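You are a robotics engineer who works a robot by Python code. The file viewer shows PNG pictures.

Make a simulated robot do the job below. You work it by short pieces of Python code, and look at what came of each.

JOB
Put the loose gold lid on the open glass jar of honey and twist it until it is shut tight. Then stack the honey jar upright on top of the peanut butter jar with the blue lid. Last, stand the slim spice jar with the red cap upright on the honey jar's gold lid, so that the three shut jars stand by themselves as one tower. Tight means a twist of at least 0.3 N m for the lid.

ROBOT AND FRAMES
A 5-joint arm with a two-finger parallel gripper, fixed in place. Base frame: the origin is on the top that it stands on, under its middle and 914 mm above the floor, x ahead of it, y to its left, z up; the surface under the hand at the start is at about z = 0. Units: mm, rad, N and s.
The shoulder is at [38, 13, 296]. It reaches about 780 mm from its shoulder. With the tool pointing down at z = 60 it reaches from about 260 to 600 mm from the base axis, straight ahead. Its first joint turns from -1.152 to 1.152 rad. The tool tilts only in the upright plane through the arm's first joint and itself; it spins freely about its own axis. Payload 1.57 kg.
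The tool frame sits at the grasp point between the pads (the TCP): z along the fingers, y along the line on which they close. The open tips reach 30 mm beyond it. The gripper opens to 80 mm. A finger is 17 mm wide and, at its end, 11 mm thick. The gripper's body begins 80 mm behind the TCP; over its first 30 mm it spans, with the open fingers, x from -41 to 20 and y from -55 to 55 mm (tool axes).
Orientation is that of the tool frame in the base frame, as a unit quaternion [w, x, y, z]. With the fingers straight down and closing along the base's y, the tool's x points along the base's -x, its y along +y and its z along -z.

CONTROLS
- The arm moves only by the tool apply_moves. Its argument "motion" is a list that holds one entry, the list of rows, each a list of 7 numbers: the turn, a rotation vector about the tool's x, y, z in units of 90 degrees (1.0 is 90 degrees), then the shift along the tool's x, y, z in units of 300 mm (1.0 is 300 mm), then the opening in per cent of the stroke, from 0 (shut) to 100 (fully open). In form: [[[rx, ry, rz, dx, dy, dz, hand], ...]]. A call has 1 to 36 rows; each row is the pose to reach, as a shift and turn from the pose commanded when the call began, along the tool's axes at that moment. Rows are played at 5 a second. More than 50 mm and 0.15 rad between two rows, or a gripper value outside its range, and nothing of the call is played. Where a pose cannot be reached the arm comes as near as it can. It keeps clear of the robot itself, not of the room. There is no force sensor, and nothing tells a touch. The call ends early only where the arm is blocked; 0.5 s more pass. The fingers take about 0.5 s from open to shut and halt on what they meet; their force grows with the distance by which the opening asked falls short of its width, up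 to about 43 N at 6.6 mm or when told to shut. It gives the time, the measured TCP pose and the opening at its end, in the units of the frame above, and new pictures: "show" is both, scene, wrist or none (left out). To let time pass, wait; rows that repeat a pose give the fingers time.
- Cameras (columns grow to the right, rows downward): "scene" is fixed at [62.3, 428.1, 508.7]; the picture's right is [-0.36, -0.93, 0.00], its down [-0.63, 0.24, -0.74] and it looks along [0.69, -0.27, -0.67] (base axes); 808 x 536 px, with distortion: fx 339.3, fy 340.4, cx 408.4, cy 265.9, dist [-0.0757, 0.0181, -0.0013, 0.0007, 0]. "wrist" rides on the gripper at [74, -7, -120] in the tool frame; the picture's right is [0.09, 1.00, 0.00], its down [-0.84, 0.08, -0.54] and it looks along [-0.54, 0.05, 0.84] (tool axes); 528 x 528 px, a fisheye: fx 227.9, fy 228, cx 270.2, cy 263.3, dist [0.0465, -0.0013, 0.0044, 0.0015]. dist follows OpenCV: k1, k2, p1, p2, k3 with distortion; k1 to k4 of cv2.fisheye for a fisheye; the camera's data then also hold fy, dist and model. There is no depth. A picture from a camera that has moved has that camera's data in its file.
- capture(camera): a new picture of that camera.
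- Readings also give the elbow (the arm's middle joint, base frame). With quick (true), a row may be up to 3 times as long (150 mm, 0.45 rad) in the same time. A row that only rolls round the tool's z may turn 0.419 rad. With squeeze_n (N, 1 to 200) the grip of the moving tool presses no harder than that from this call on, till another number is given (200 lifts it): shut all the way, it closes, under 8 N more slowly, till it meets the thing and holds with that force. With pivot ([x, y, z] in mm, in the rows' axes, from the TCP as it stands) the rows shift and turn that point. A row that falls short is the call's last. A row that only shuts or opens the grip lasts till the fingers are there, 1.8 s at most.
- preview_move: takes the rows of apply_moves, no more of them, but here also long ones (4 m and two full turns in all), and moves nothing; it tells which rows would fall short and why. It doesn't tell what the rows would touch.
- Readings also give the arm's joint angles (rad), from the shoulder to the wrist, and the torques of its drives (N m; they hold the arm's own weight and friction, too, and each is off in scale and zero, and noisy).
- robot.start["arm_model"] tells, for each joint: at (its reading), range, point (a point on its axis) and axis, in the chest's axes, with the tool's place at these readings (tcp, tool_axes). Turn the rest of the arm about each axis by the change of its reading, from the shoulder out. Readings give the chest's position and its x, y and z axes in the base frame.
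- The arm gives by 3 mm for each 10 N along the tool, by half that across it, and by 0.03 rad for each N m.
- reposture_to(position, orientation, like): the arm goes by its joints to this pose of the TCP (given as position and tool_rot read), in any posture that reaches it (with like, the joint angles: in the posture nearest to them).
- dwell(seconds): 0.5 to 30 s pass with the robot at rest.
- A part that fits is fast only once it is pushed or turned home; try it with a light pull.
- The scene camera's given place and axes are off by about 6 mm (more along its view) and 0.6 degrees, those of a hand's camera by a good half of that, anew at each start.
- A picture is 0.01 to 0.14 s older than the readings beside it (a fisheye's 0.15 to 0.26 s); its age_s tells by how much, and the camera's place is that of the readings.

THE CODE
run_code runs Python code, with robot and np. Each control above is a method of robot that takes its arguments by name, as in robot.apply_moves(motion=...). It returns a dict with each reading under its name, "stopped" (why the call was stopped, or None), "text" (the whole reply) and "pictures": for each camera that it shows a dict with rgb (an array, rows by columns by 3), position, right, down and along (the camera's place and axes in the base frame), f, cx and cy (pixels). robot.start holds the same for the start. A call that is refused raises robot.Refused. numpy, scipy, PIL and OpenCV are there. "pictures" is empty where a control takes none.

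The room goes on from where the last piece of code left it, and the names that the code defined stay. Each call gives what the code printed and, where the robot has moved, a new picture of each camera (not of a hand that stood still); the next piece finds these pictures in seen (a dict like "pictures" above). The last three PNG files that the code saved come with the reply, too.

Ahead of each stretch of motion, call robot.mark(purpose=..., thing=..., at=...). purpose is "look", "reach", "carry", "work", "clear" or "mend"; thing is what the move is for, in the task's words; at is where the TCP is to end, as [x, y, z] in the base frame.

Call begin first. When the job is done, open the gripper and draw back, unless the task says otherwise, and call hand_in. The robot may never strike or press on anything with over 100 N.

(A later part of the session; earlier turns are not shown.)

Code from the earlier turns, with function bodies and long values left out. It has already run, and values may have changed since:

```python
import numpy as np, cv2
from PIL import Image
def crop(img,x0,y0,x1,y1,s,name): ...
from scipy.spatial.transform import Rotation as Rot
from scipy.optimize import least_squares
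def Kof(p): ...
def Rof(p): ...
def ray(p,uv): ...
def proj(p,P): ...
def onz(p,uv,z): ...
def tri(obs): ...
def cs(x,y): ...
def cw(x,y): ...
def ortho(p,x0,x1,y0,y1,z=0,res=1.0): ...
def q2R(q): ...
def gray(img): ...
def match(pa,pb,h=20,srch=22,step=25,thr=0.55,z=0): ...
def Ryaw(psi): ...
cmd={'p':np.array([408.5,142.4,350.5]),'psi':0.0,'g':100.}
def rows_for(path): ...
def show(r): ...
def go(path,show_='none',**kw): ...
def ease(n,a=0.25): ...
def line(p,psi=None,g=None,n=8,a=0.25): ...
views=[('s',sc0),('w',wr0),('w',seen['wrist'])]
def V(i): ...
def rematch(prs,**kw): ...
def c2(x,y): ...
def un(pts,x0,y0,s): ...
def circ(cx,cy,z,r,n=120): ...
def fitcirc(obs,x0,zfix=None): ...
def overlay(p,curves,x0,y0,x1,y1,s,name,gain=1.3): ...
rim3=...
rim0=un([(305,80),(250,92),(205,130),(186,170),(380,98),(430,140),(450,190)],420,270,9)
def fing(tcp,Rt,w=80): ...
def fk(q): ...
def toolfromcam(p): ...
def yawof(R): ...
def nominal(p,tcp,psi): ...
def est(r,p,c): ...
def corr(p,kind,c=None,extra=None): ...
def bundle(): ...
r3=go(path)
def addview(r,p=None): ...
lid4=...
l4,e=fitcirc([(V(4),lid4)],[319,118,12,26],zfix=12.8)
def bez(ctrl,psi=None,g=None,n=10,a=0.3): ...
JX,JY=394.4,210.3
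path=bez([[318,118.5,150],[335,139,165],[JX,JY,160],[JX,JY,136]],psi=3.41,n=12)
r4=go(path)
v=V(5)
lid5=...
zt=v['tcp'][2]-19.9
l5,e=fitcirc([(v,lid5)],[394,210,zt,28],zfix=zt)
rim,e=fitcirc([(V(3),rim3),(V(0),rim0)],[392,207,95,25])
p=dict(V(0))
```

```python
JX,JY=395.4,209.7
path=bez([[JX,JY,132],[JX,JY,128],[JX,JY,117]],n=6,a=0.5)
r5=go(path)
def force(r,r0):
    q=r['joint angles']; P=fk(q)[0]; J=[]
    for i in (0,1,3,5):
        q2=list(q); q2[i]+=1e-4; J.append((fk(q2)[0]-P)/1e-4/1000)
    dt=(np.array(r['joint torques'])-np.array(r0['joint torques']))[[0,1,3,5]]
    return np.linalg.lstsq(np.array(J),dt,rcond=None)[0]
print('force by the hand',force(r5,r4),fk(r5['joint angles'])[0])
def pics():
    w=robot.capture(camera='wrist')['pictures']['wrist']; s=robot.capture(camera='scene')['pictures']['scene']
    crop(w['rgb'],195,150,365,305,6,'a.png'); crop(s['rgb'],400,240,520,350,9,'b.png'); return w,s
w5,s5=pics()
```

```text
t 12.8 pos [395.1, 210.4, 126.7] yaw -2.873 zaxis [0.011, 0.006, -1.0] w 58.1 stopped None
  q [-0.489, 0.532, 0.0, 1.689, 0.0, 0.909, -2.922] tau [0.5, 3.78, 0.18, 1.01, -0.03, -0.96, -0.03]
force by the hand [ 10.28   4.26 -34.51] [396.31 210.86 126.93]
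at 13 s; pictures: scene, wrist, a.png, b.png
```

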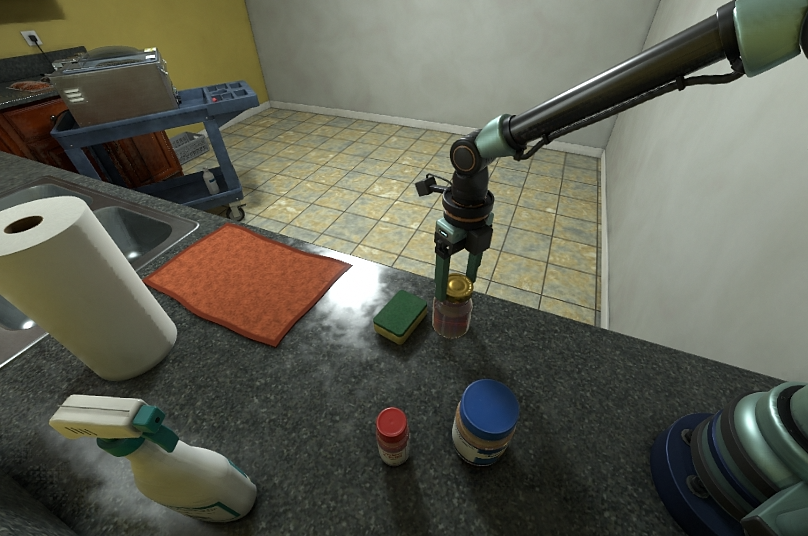

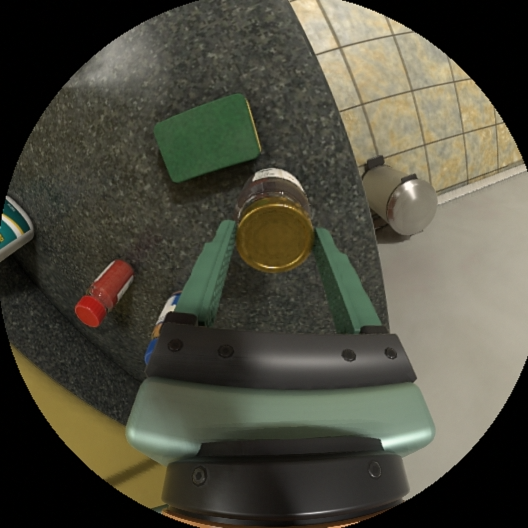

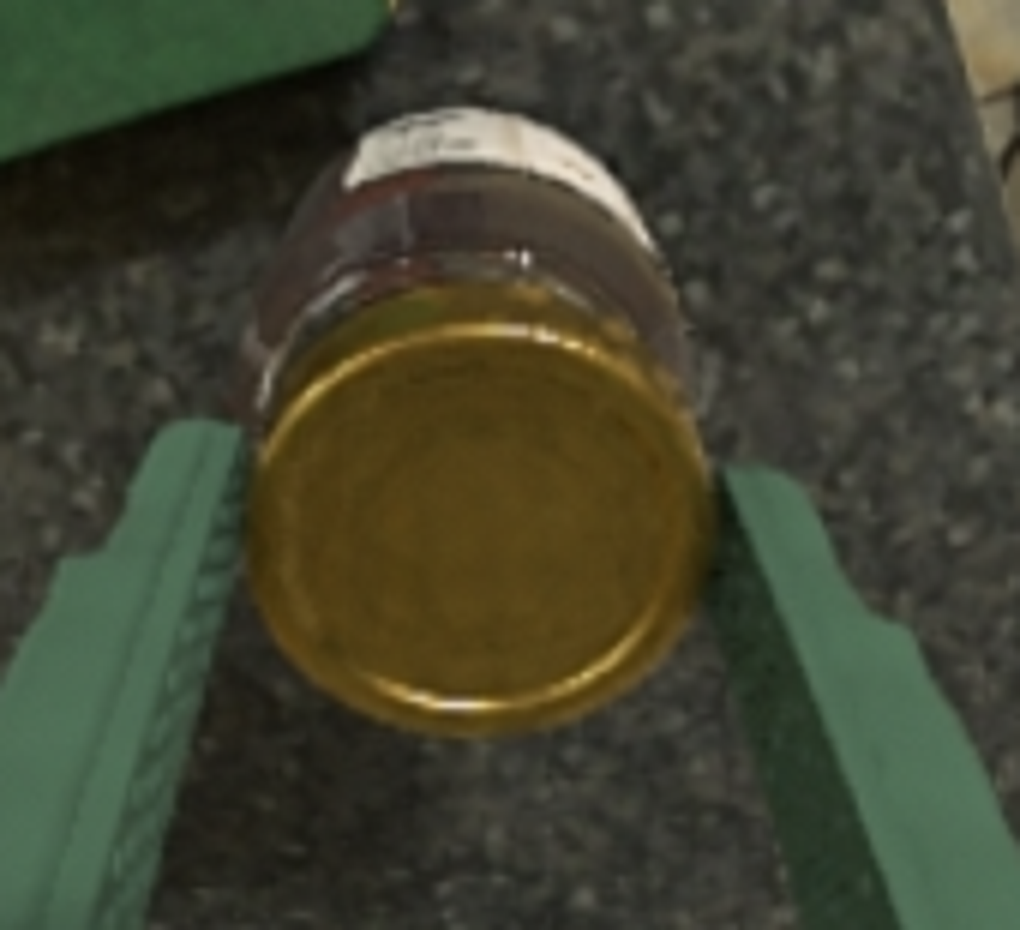

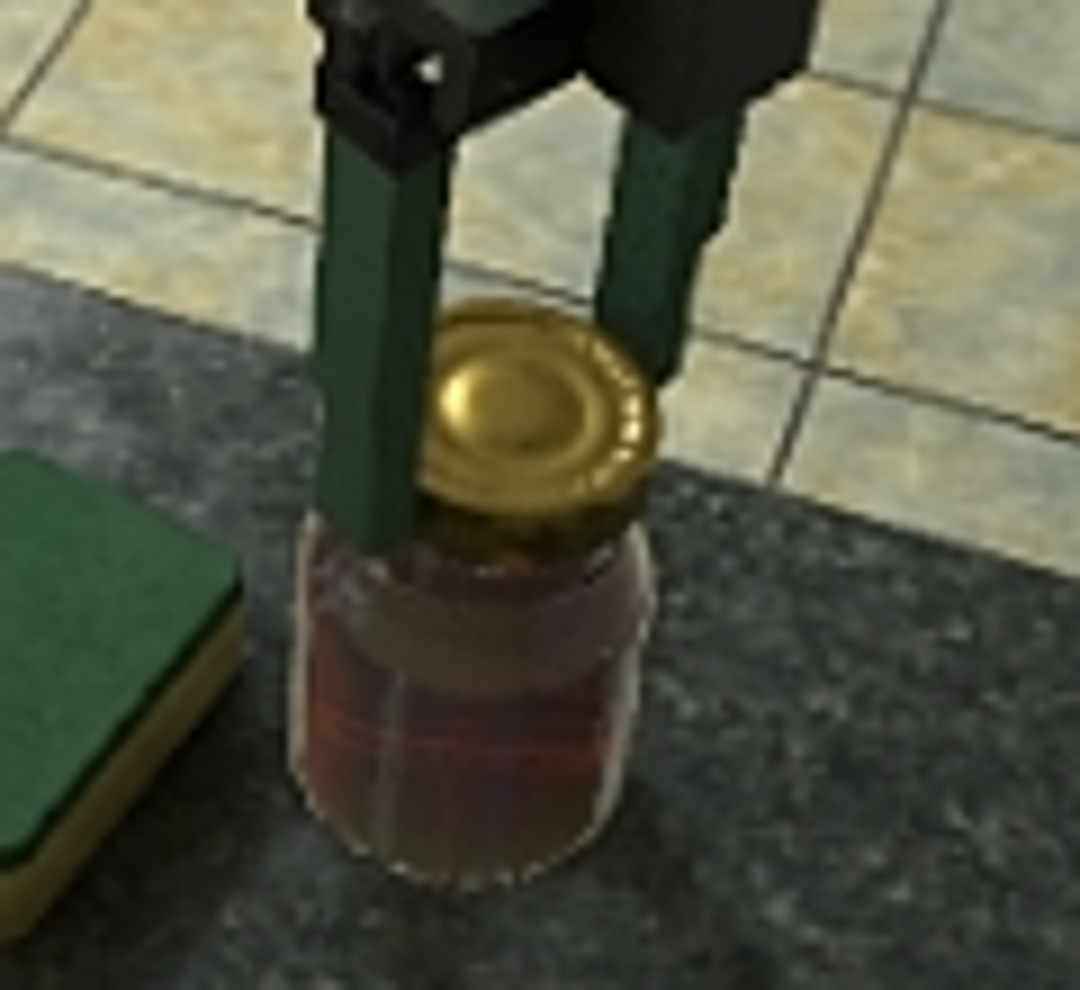

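```python
def addview2(r,p):
    t=(np.array(r['position'])+fk(r['joint angles'])[0]+toolfromcam(p)[0])/3
    q=nominal(p,t,cmd['psi'])
    z=(q2R(r['tool_rot'])[:,2]+fk(r['joint angles'])[1][:,2])/2
    E=Rot.from_rotvec(np.cross([0,0,-1],z)).as_matrix()
    q['position']=t+E@(q['position']-t); q['right'],q['down'],q['along']=Rof(q)@E.T; q['E']=E
    views.append(('w',q)); return len(views)-1
_corr=corr
def corr(p,kind,c=None,extra=None):
    q=_corr(p,kind,c,extra)
    if 'E' in p: q['Rt']=p['E']@q['Rt']
    return q
i6=addview2(r5,w5)
rematch([(0,6),(3,6),(5,6)],thr=0.6,srch=8,step=15); bundle()
v=V(6); print(v['tcp'],v['Rt'][:,2]*1000)
def vcrop(p,C,half,s,gain=1.5):
    # virtual pinhole view looking at C, image up = base z
    a=np.array(C,float)-p['position']; D=np.linalg.norm(a); a/=D
    r=np.cross(a,[0,0,1]); r/=np.linalg.norm(r); d=np.cross(a,r)
    t=np.arange(-half,half,1/s); U,W=np.meshgrid(t,t)
    P=np.array(C)+U[...,None]*r+W[...,None]*d
    uv=proj(p,P.reshape(-1,3)).astype(np.float32).reshape(U.shape+(2,))
    im=cv2.remap(p['rgb'],uv[...,0],uv[...,1],cv2.INTER_CUBIC)
    im=np.clip(255*(im/255.*gain)**0.8,0,255).astype(np.uint8)
    q=dict(position=p['position'],right=r,down=d,along=a,f=D*s,fy=D*s,cx=half*s,cy=half*s,dist=np.zeros(5),model='radial',rgb=im)
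    return q
def draw(q,curves):
    im=q['rgb'].copy(); cols=[(0,255,0),(255,0,255),(0,255,255),(255,255,0),(255,0,0),(255,255,255)]
    for k,c in enumerate(curves):
        for u in proj(q,c): cv2.circle(im,(int(round(u[0])),int(round(u[1]))),1,cols[k%6],-1)
    return im
jx,jy=395,210
qs={i:vcrop(V(i),[jx,jy,65],55,10) for i in (0,1,2,3,4,5,6)}
for n,i in zip('abc',(3,4,6)):
    Image.fromarray(draw(qs[i],[circ(jx,jy,94,26,60),circ(jx,jy,66,34.5,60),circ(jx,jy,8,34.5,60)])).save(n+'.png')
```

```text
(0, 6) 284; (3, 6) 221; (5, 6) 592; 
scene [ 2.03  1.55 -9.57  5.68 -3.82 -9.37] [1.28 0.47 1.27 0.23 2.3  2.09]
wrist [-3.05  2.63 -6.28  8.39 -3.79 -3.12] [0.35 0.34 0.59 1.   1.98 2.81]
z0,finger [ 0.06 -0.25  1.22  0.37]
  1 [-0.67  0.23 -1.4  -2.67  2.12  2.53]
  2 [  0.59   0.47  -0.21  -0.4   -0.05 -18.95]
  3 [  0.64   0.3    0.94  -1.55   1.52 -10.7 ]
  4 [ 0.88 -0.08 -0.3  -1.64  2.48  1.76]
  5 [-0.52 -0.1   0.94 -1.16 -0.03  1.3 ]
  6 [-0.84 -0.81 -0.24 -0.66 -0.46  2.94]
rms [0.11, 0.17, 0.18, 0.11, 0.09, 0.16, 0.17, 0.19, 0.17, 0.13, 0.13, 0.17, 0.14, 0.12, 0.12, 0.35] [array([-0.28,  0.3 ,  0.06, -0.22]), array([-0.27, -0.75, -0.71,  0.19]), array([-0.48, -0.55, -0.5 , -0.18])]
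[394.95 209.68 126.62] [  11.31    4.85 -999.92]
at 13 s; pictures: a.png, b.png, c.png
```

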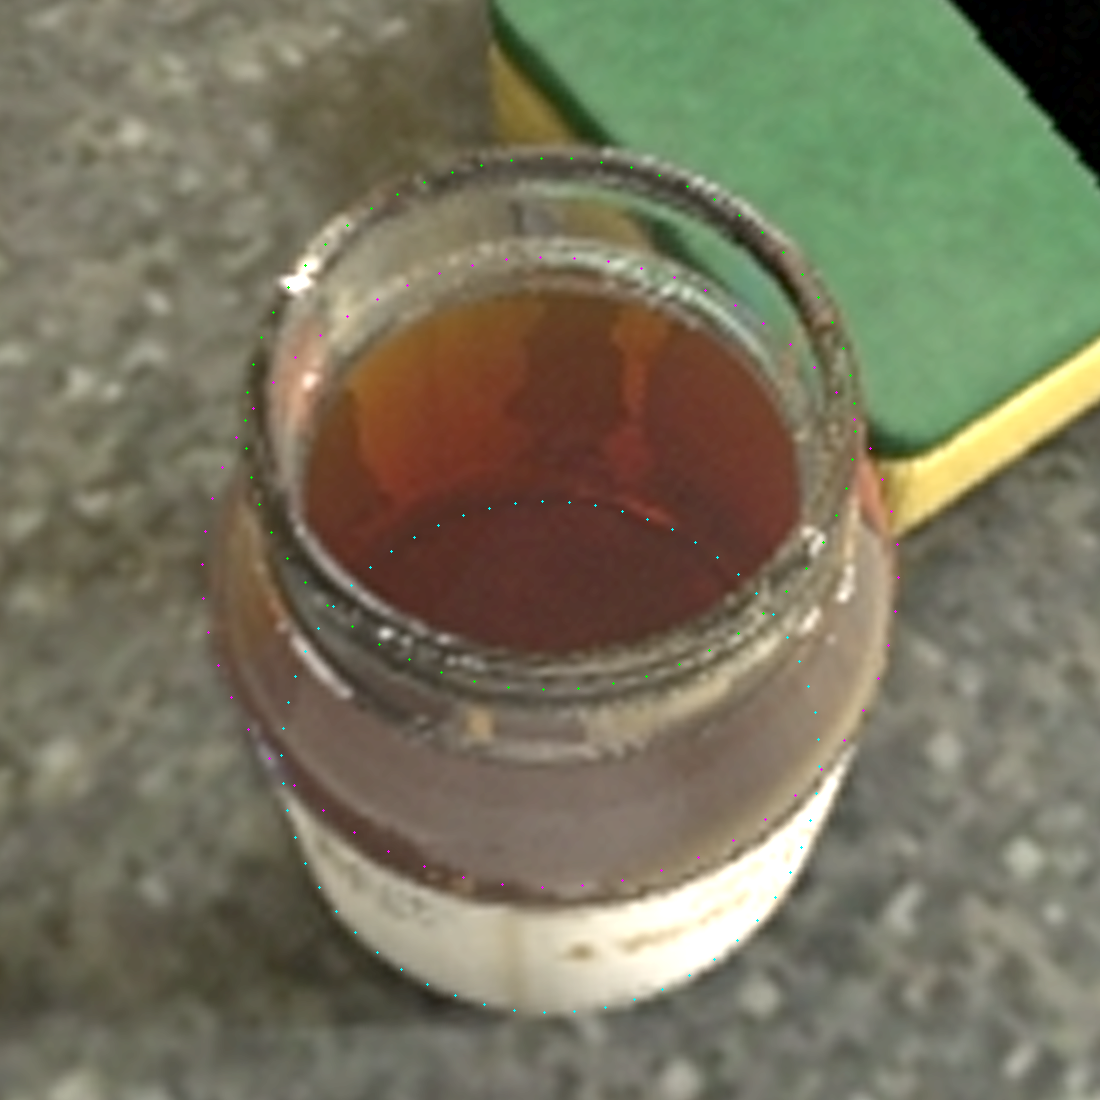

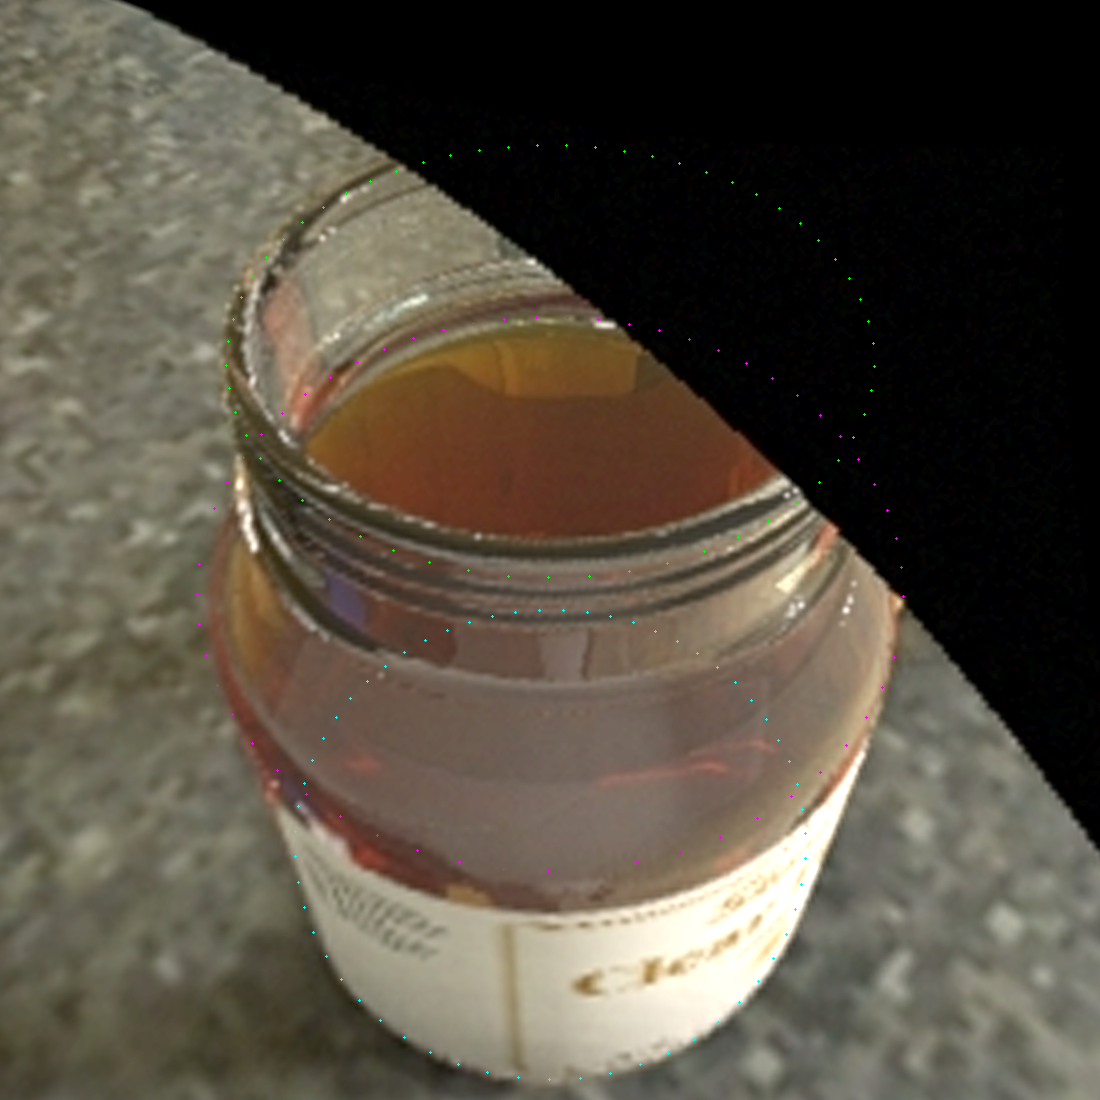

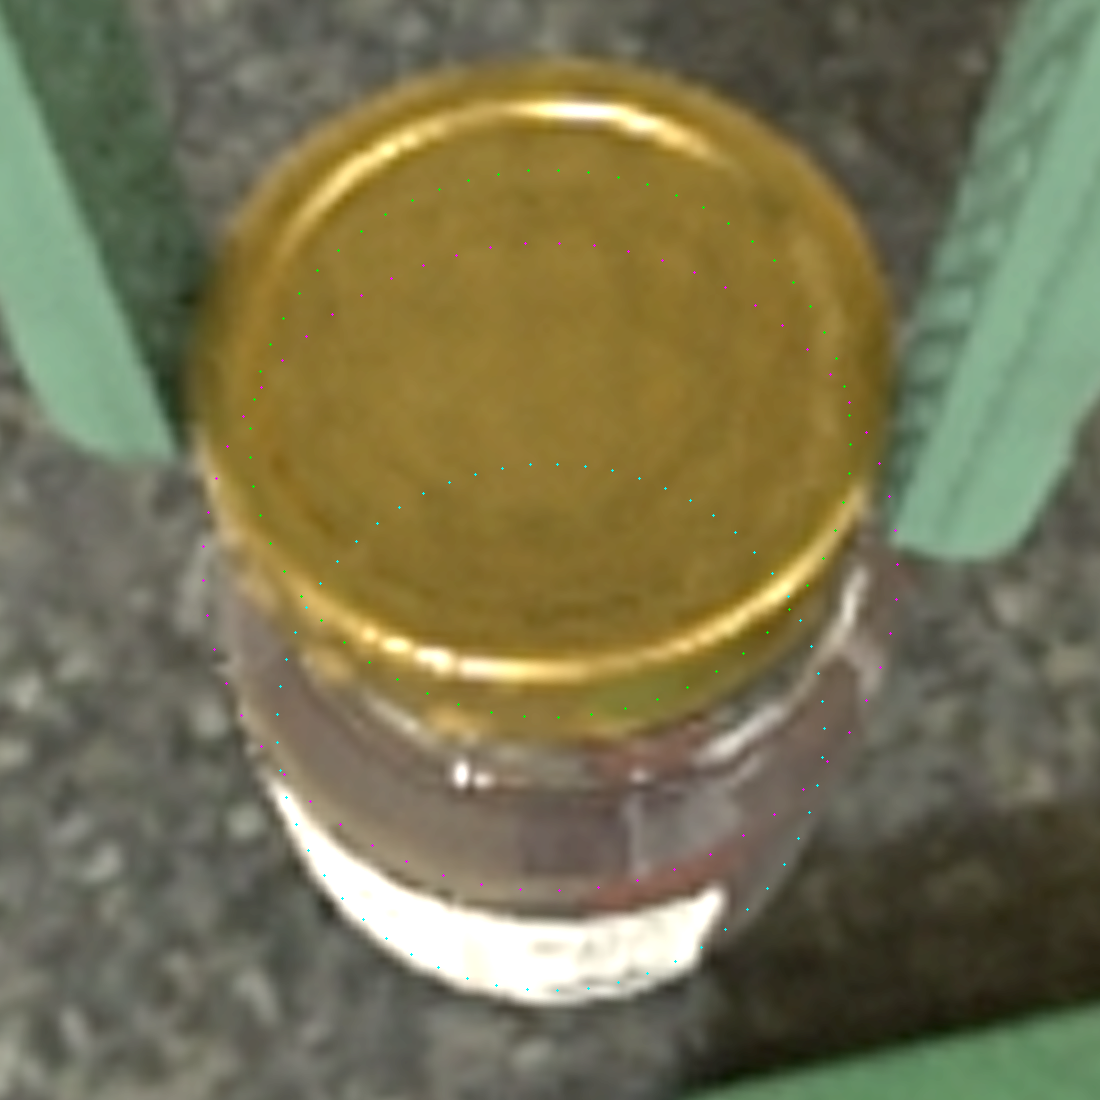

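```python
from scipy.ndimage import map_coordinates, gaussian_filter1d
def samp(p,P,f=lambda im: im.astype(np.float32).min(2)):
    uv=proj(p,P.reshape(-1,3)); return map_coordinates(f(p['rgb']),[uv[:,1],uv[:,0]],order=3).reshape(P.shape[:-1])
obsT=[];obsB=[]
for i in (2,3,4,5,6):
    p=V(i); a0=np.arctan2(p['position'][1]-jy,p['position'][0]-jx); T=[];B=[]
    for a in a0+np.radians(np.arange(-50,51,3)):
        zs=np.arange(-25,75,0.25); P=np.c_[np.full(len(zs),jx+34.5*np.cos(a)),np.full(len(zs),jy+34.5*np.sin(a)),zs]
        s=samp(p,P); mid=np.percentile(s[(zs>20)&(zs<50)],70)
        if mid<120: continue
        up=np.median(s[zs>68]); lo=np.median(s[zs<-12])
        k=np.where((s[:-1]>(mid+up)/2)&(s[1:]<=(mid+up)/2)&(zs[:-1]>45))[0]
        if len(k): T.append(proj(p,P[k[-1]]+[0,0,.125])[0])
        m2=np.percentile(s[(zs>12)&(zs<30)],70)
        k=np.where((s[:-1]<(m2+lo)/2)&(s[1:]>=(m2+lo)/2)&(zs[:-1]>-8))[0]
        if len(k): B.append(proj(p,P[k[0]]+[0,0,.125])[0])
    print(i,len(T),len(B))
    if T: obsT.append((p,np.array(T)))
    if B: obsB.append((p,np.array(B)))
def res(x,parts=False):
    o=[np.linalg.norm(onz(p,uv,x[3])[:,:2]-x[:2],axis=1)-x[2] for p,uv in obsT]+[np.linalg.norm(onz(p,uv,x[4])[:,:2]-x[:2],axis=1)-x[2] for p,uv in obsB]
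    return o if parts else np.concatenate(o)
s=least_squares(res,[395,210,34.5,58,8],loss='soft_l1',f_scale=0.3); print(s.x,[(round(o.mean(),2),round(o.std(),2)) for o in res(s.x,True)])
q=qs[6]
top=np.array([(190,370),(215,270),(290,160),(400,88),(550,55),(700,92),(810,170),(870,255),(893,340)],float)
bot=np.array([(330,680),(440,730),(550,745),(660,727),(760,680)],float)
for z in (105,106,107):
    print(z,fitcirc([(q,top)],[395,210,z,28.6],zfix=z))
for z in (93,94,95): print(z,onz(q,bot,z)[:,:2], np.linalg.norm(onz(q,bot,z)[:,:2]-s.x[:2],axis=1))
p=dict(V(0));p['rgb']=s5['rgb']; qq=vcrop(p,[jx,jy,65],55,10)
Image.fromarray(draw(qq,[circ(*s.x[:2],94,29,60),circ(*s.x[:2],106,29,60),circ(*s.x[:2],66,s.x[2],60),circ(*s.x[:2],6,s.x[2],60)])).save('a.png')
Image.fromarray(draw(qs[0],[circ(*s.x[:2],94,26,60),circ(*s.x[:2],66,s.x[2],60),circ(*s.x[:2],6,s.x[2],60)])).save('b.png')
Image.fromarray(draw(qs[6],[circ(*s.x[:2],94,29,90),circ(*s.x[:2],106,29,90),circ(*s.x[:2],s.x[3],s.x[2],90),circ(*s.x[:2],s.x[4],s.x[2],90)])).save('c.png')
jar=s.x
```

```text
2 11 11
3 15 15
4 14 14
5 27 27
6 26 28
[395.21 210.78  35.4   58.39  10.46] [(np.float64(-0.36), np.float64(0.2)), (np.float64(0.07), np.float64(0.11)), (np.float64(0.18), np.float64(0.11)), (np.float64(-0.23), np.float64(0.16)), (np.float64(0.12), np.float64(0.19)), (np.float64(-0.3), np.float64(0.3)), (np.float64(0.01), np.float64(0.16)), (np.float64(0.1), np.float64(0.22)), (np.float64(0.04), np.float64(0.16)), (np.float64(0.03), np.float64(0.16))]
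105 (array([393.72, 208.95, 105.  ,  28.71]), np.float64(0.18160136592279089))
106 (array([394.19, 209.15, 106.  ,  28.52]), np.float64(0.1803829530325301))
107 (array([394.65, 209.35, 107.  ,  28.33]), np.float64(0.17916454014228061))
93 [[422.86 201.96]
 [423.22 212.13]
 [420.86 220.97]
 [415.91 228.71]
 [408.9  234.86]] [29.02 28.04 27.6  27.39 27.7 ]
94 [[423.11 202.18]
 [423.47 212.3 ]
 [421.12 221.08]
 [416.2  228.78]
 [409.24 234.88]] [29.19 28.3  27.88 27.65 27.88]
95 [[423.35 202.41]
 [423.71 212.46]
 [421.38 221.19]
 [416.49 228.84]
 [409.57 234.9 ]] [29.36 28.55 28.17 27.91 28.07]
at 13 s; pictures: a.png, b.png, c.png
```

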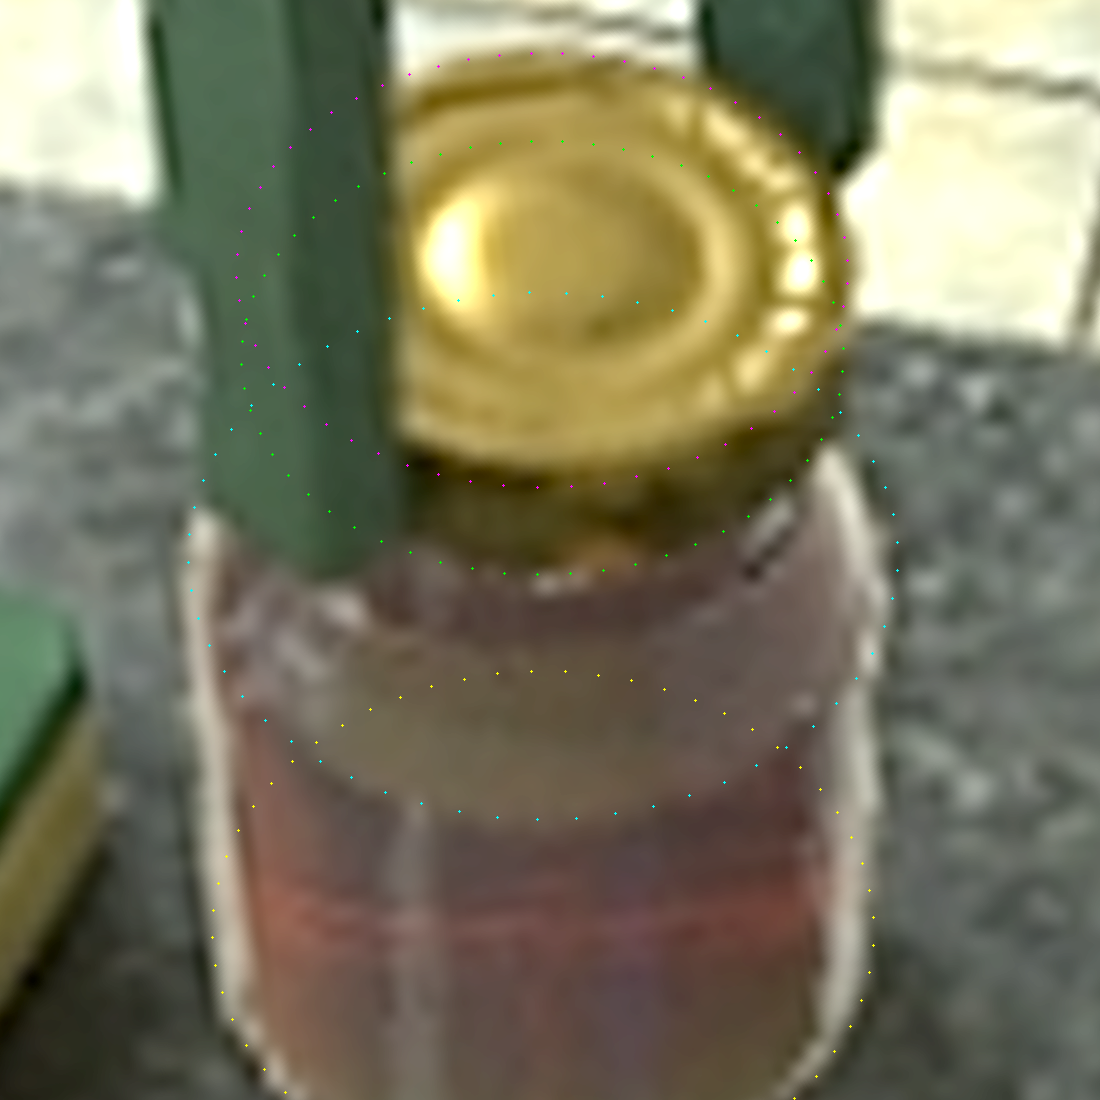

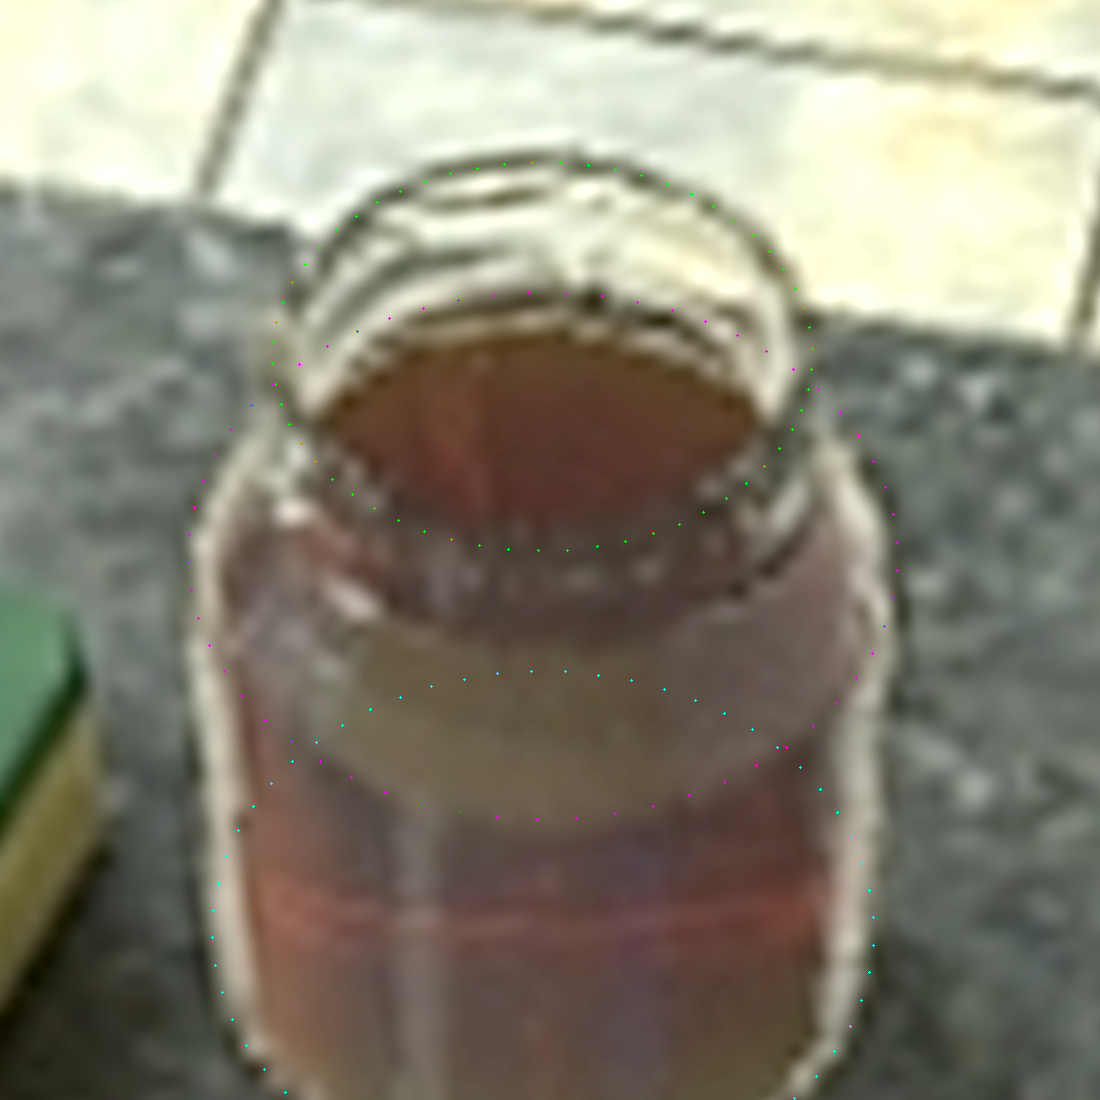

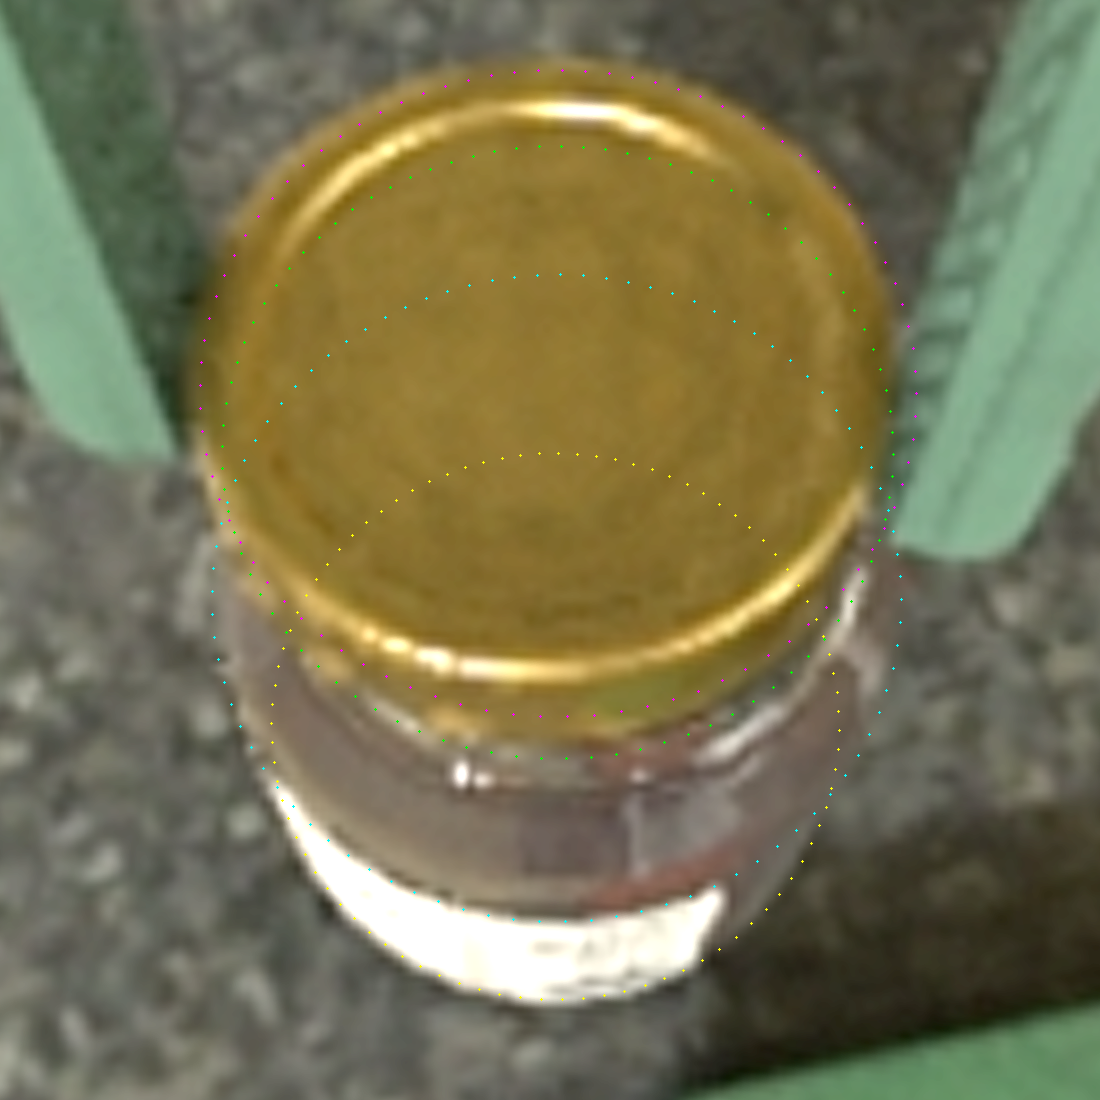

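```python
JX,JY=396.4,211.1
robot.mark(purpose='mend',thing='gold lid',at=[JX,JY,120])
ps=cmd['psi']
path=[(np.array(p,float),ps,0.) for p in ([395.4,209.7,123],[395.8,210.3,128],[JX,JY,129],[JX,JY,127.5],[JX,JY,125],[JX,JY,122.5],[JX,JY,120.5])]
r6=go(path)
print('force by the hand',force(r6,r4),fk(r6['joint angles'])[0])
w6,s6=pics()
```

```text
t 14.4 pos [396.6, 212.4, 121.3] yaw -2.873 zaxis [-0.002, -0.0, -1.0] w 58.0 stopped None
  q [-0.49, 0.555, 0.0, 1.674, 0.0, 0.913, -2.918] tau [-0.09, -6.75, 0.27, -2.23, -0.01, -0.06, 0.0]
force by the hand [ 1.83  1.25 -6.21] [396.88 211.68 121.34]
at 14 s; pictures: scene, wrist, a.png, b.png
```

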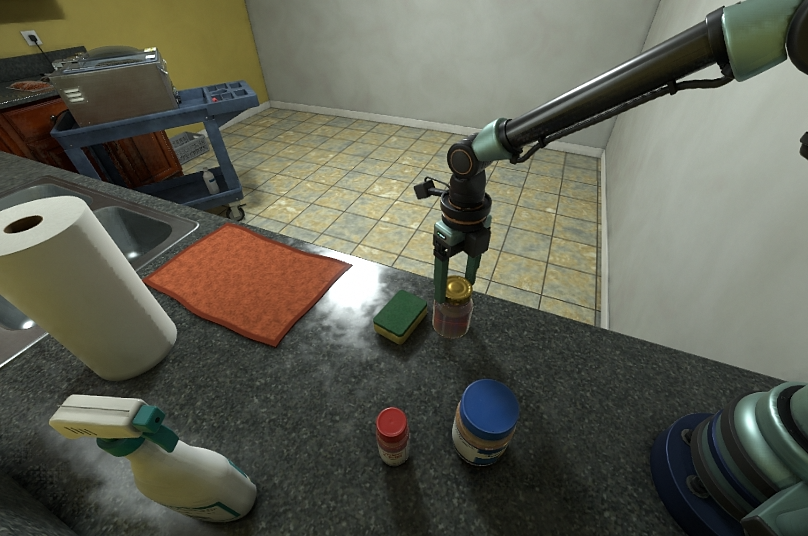

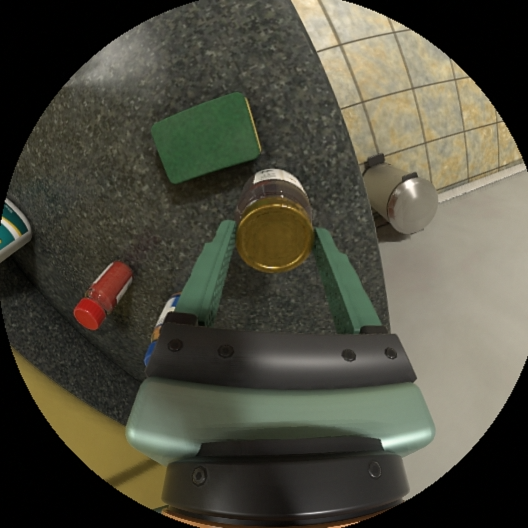

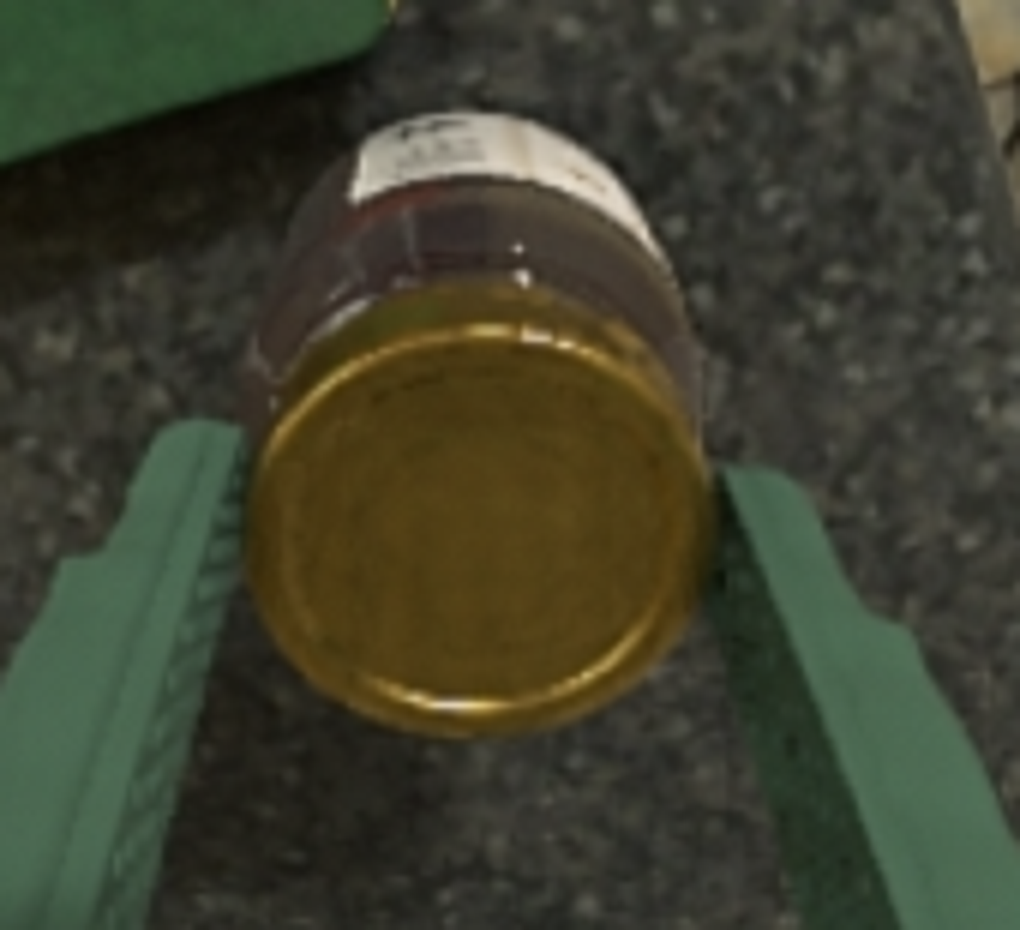

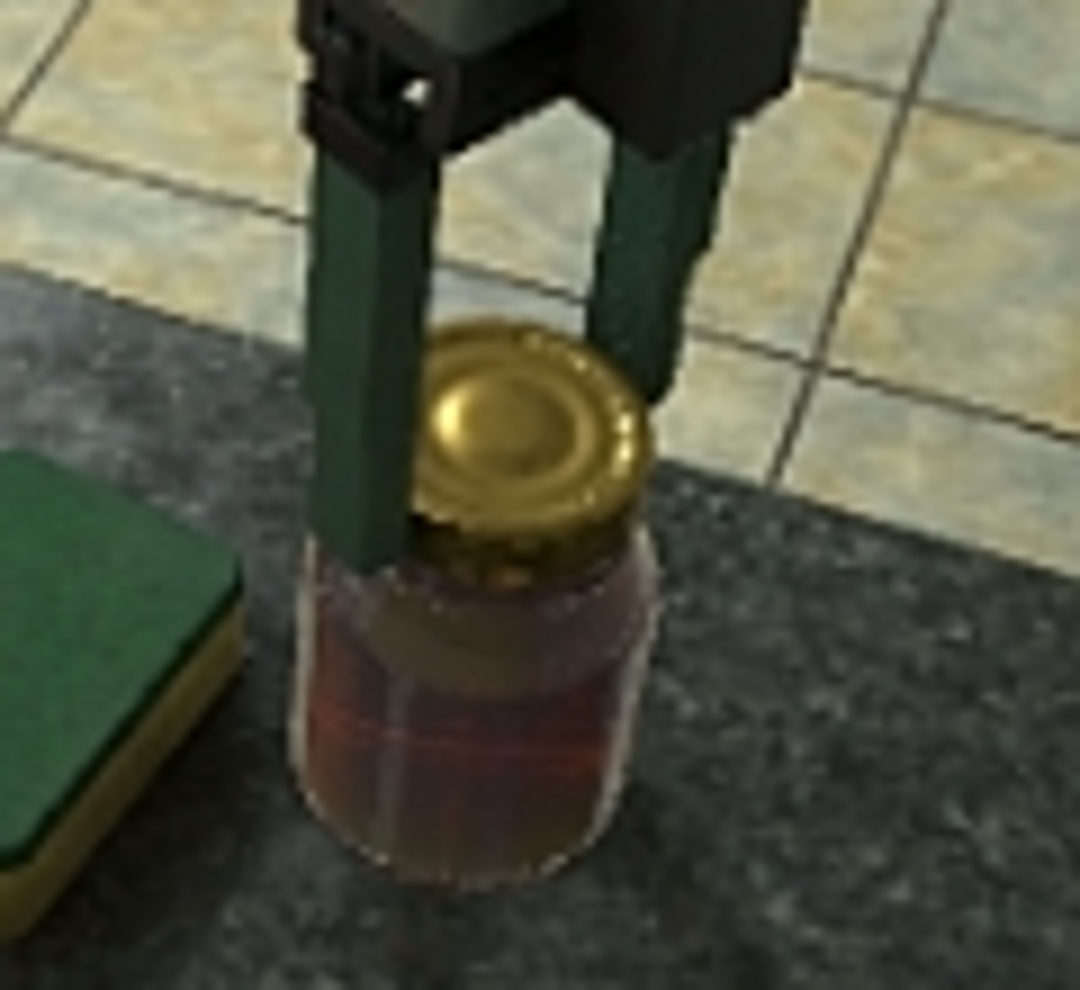

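```python
robot.mark(purpose='work',thing='gold lid',at=[JX,JY,117])
r7=go(line([JX-.2,JY-.1,113],n=3,a=0.5))
print('force by the hand',force(r7,r4),fk(r7['joint angles'])[0])
w7,s7=pics()
```

```text
t 15.2 pos [396.9, 211.5, 119.9] yaw -2.877 zaxis [0.0, 0.0, -1.0] w 58.0 stopped None
  q [-0.49, 0.56, 0.0, 1.67, 0.0, 0.913, -2.916] tau [0.26, 0.12, 0.5, 0.63, -0.01, -0.95, -0.05]
force by the hand [  6.27   2.74 -24.79] [397.45 211.98 120.31]
at 15 s; pictures: scene, wrist, a.png, b.png
```

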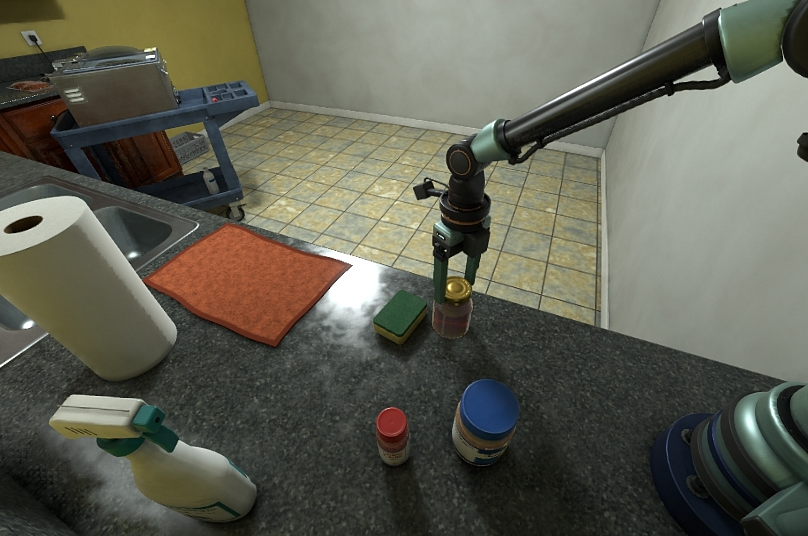

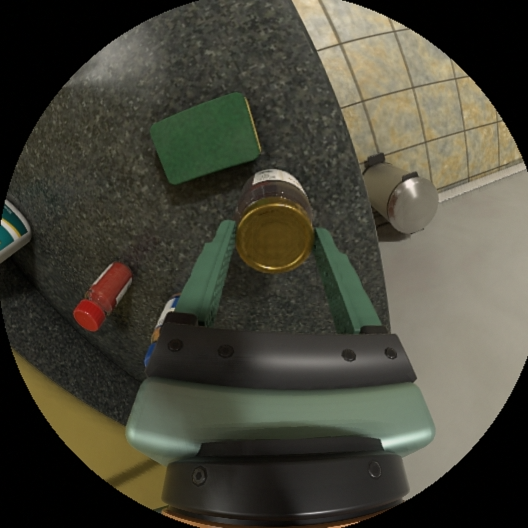

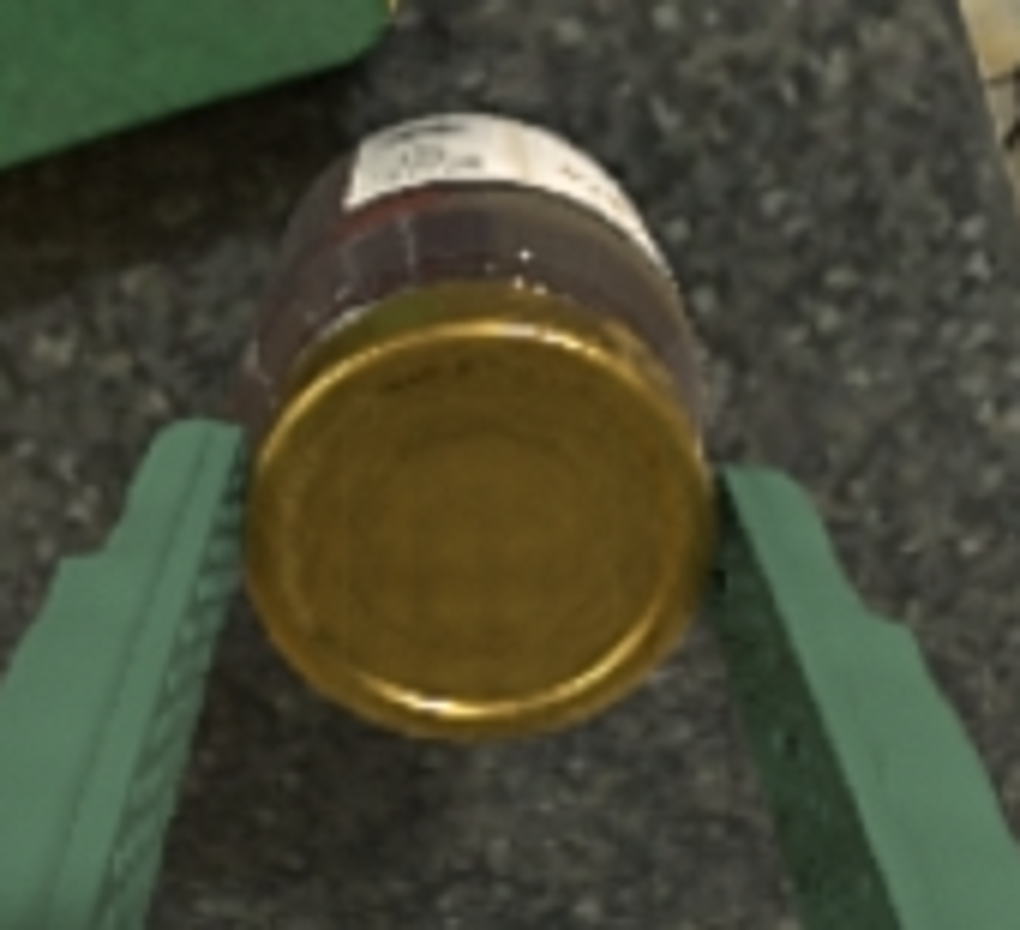

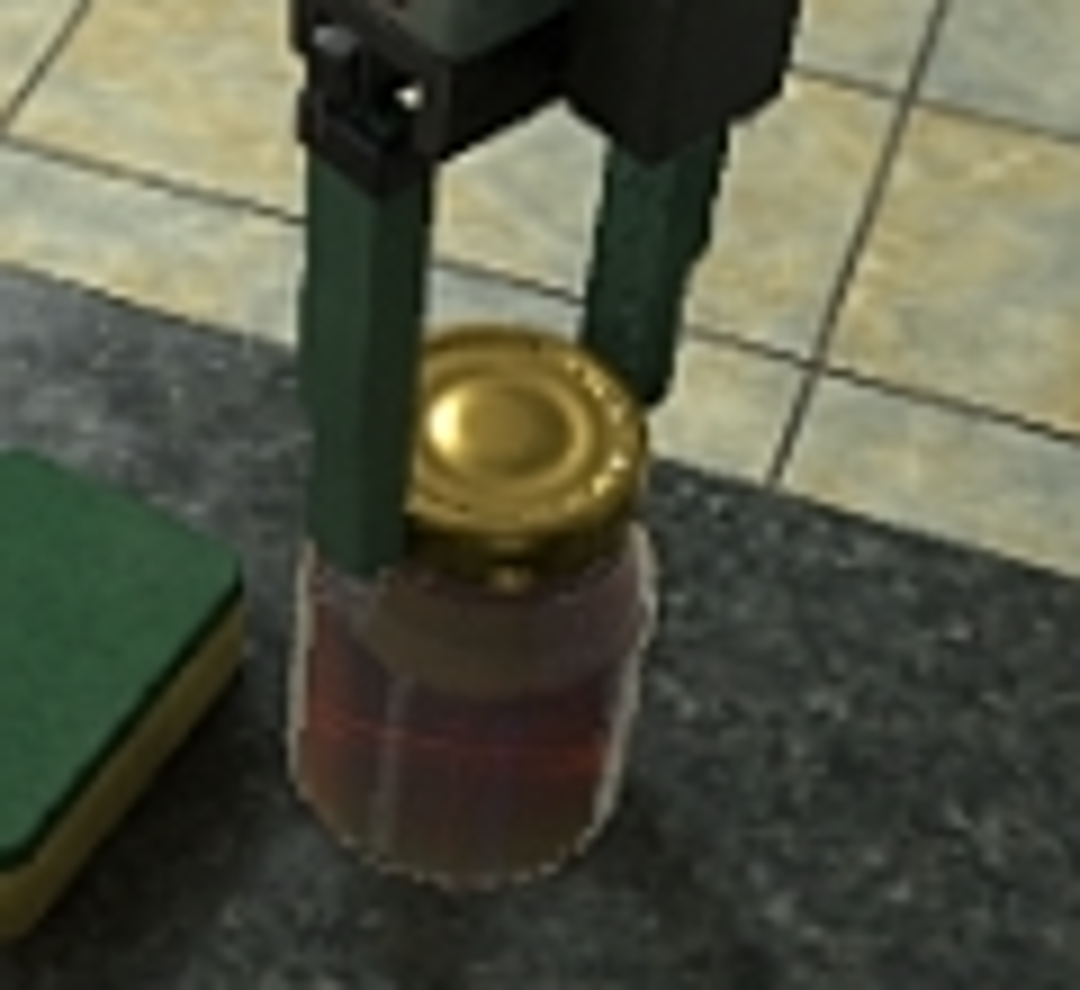

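```python
JX,JY=395.7,210.7
robot.mark(purpose='work',thing='gold lid',at=[JX,JY,117])
path=line([JX,JY,112.3],psi=cmd['psi']-1.55,n=12,a=0.1)
print(np.abs(np.diff([q[1] for q in path])).max())
r8=go(path)
print('force by the hand',force(r8,r4),fk(r8['joint angles'])[0])
w8,s8=pics()
```

```text
0.14307692307692355
t 17.9 pos [396.8, 212.0, 120.0] yaw 1.865 zaxis [-0.003, -0.0, -1.0] w 57.9 stopped None
  q [-0.49, 0.564, 0.0, 1.67, 0.0, 0.911, -1.375] tau [0.42, -0.69, 0.2, 0.57, -0.03, 0.02, 0.09]
force by the hand [  3.78   1.01 -21.17] [397.2  211.83 118.67]
at 18 s; pictures: scene, wrist, a.png, b.png
```

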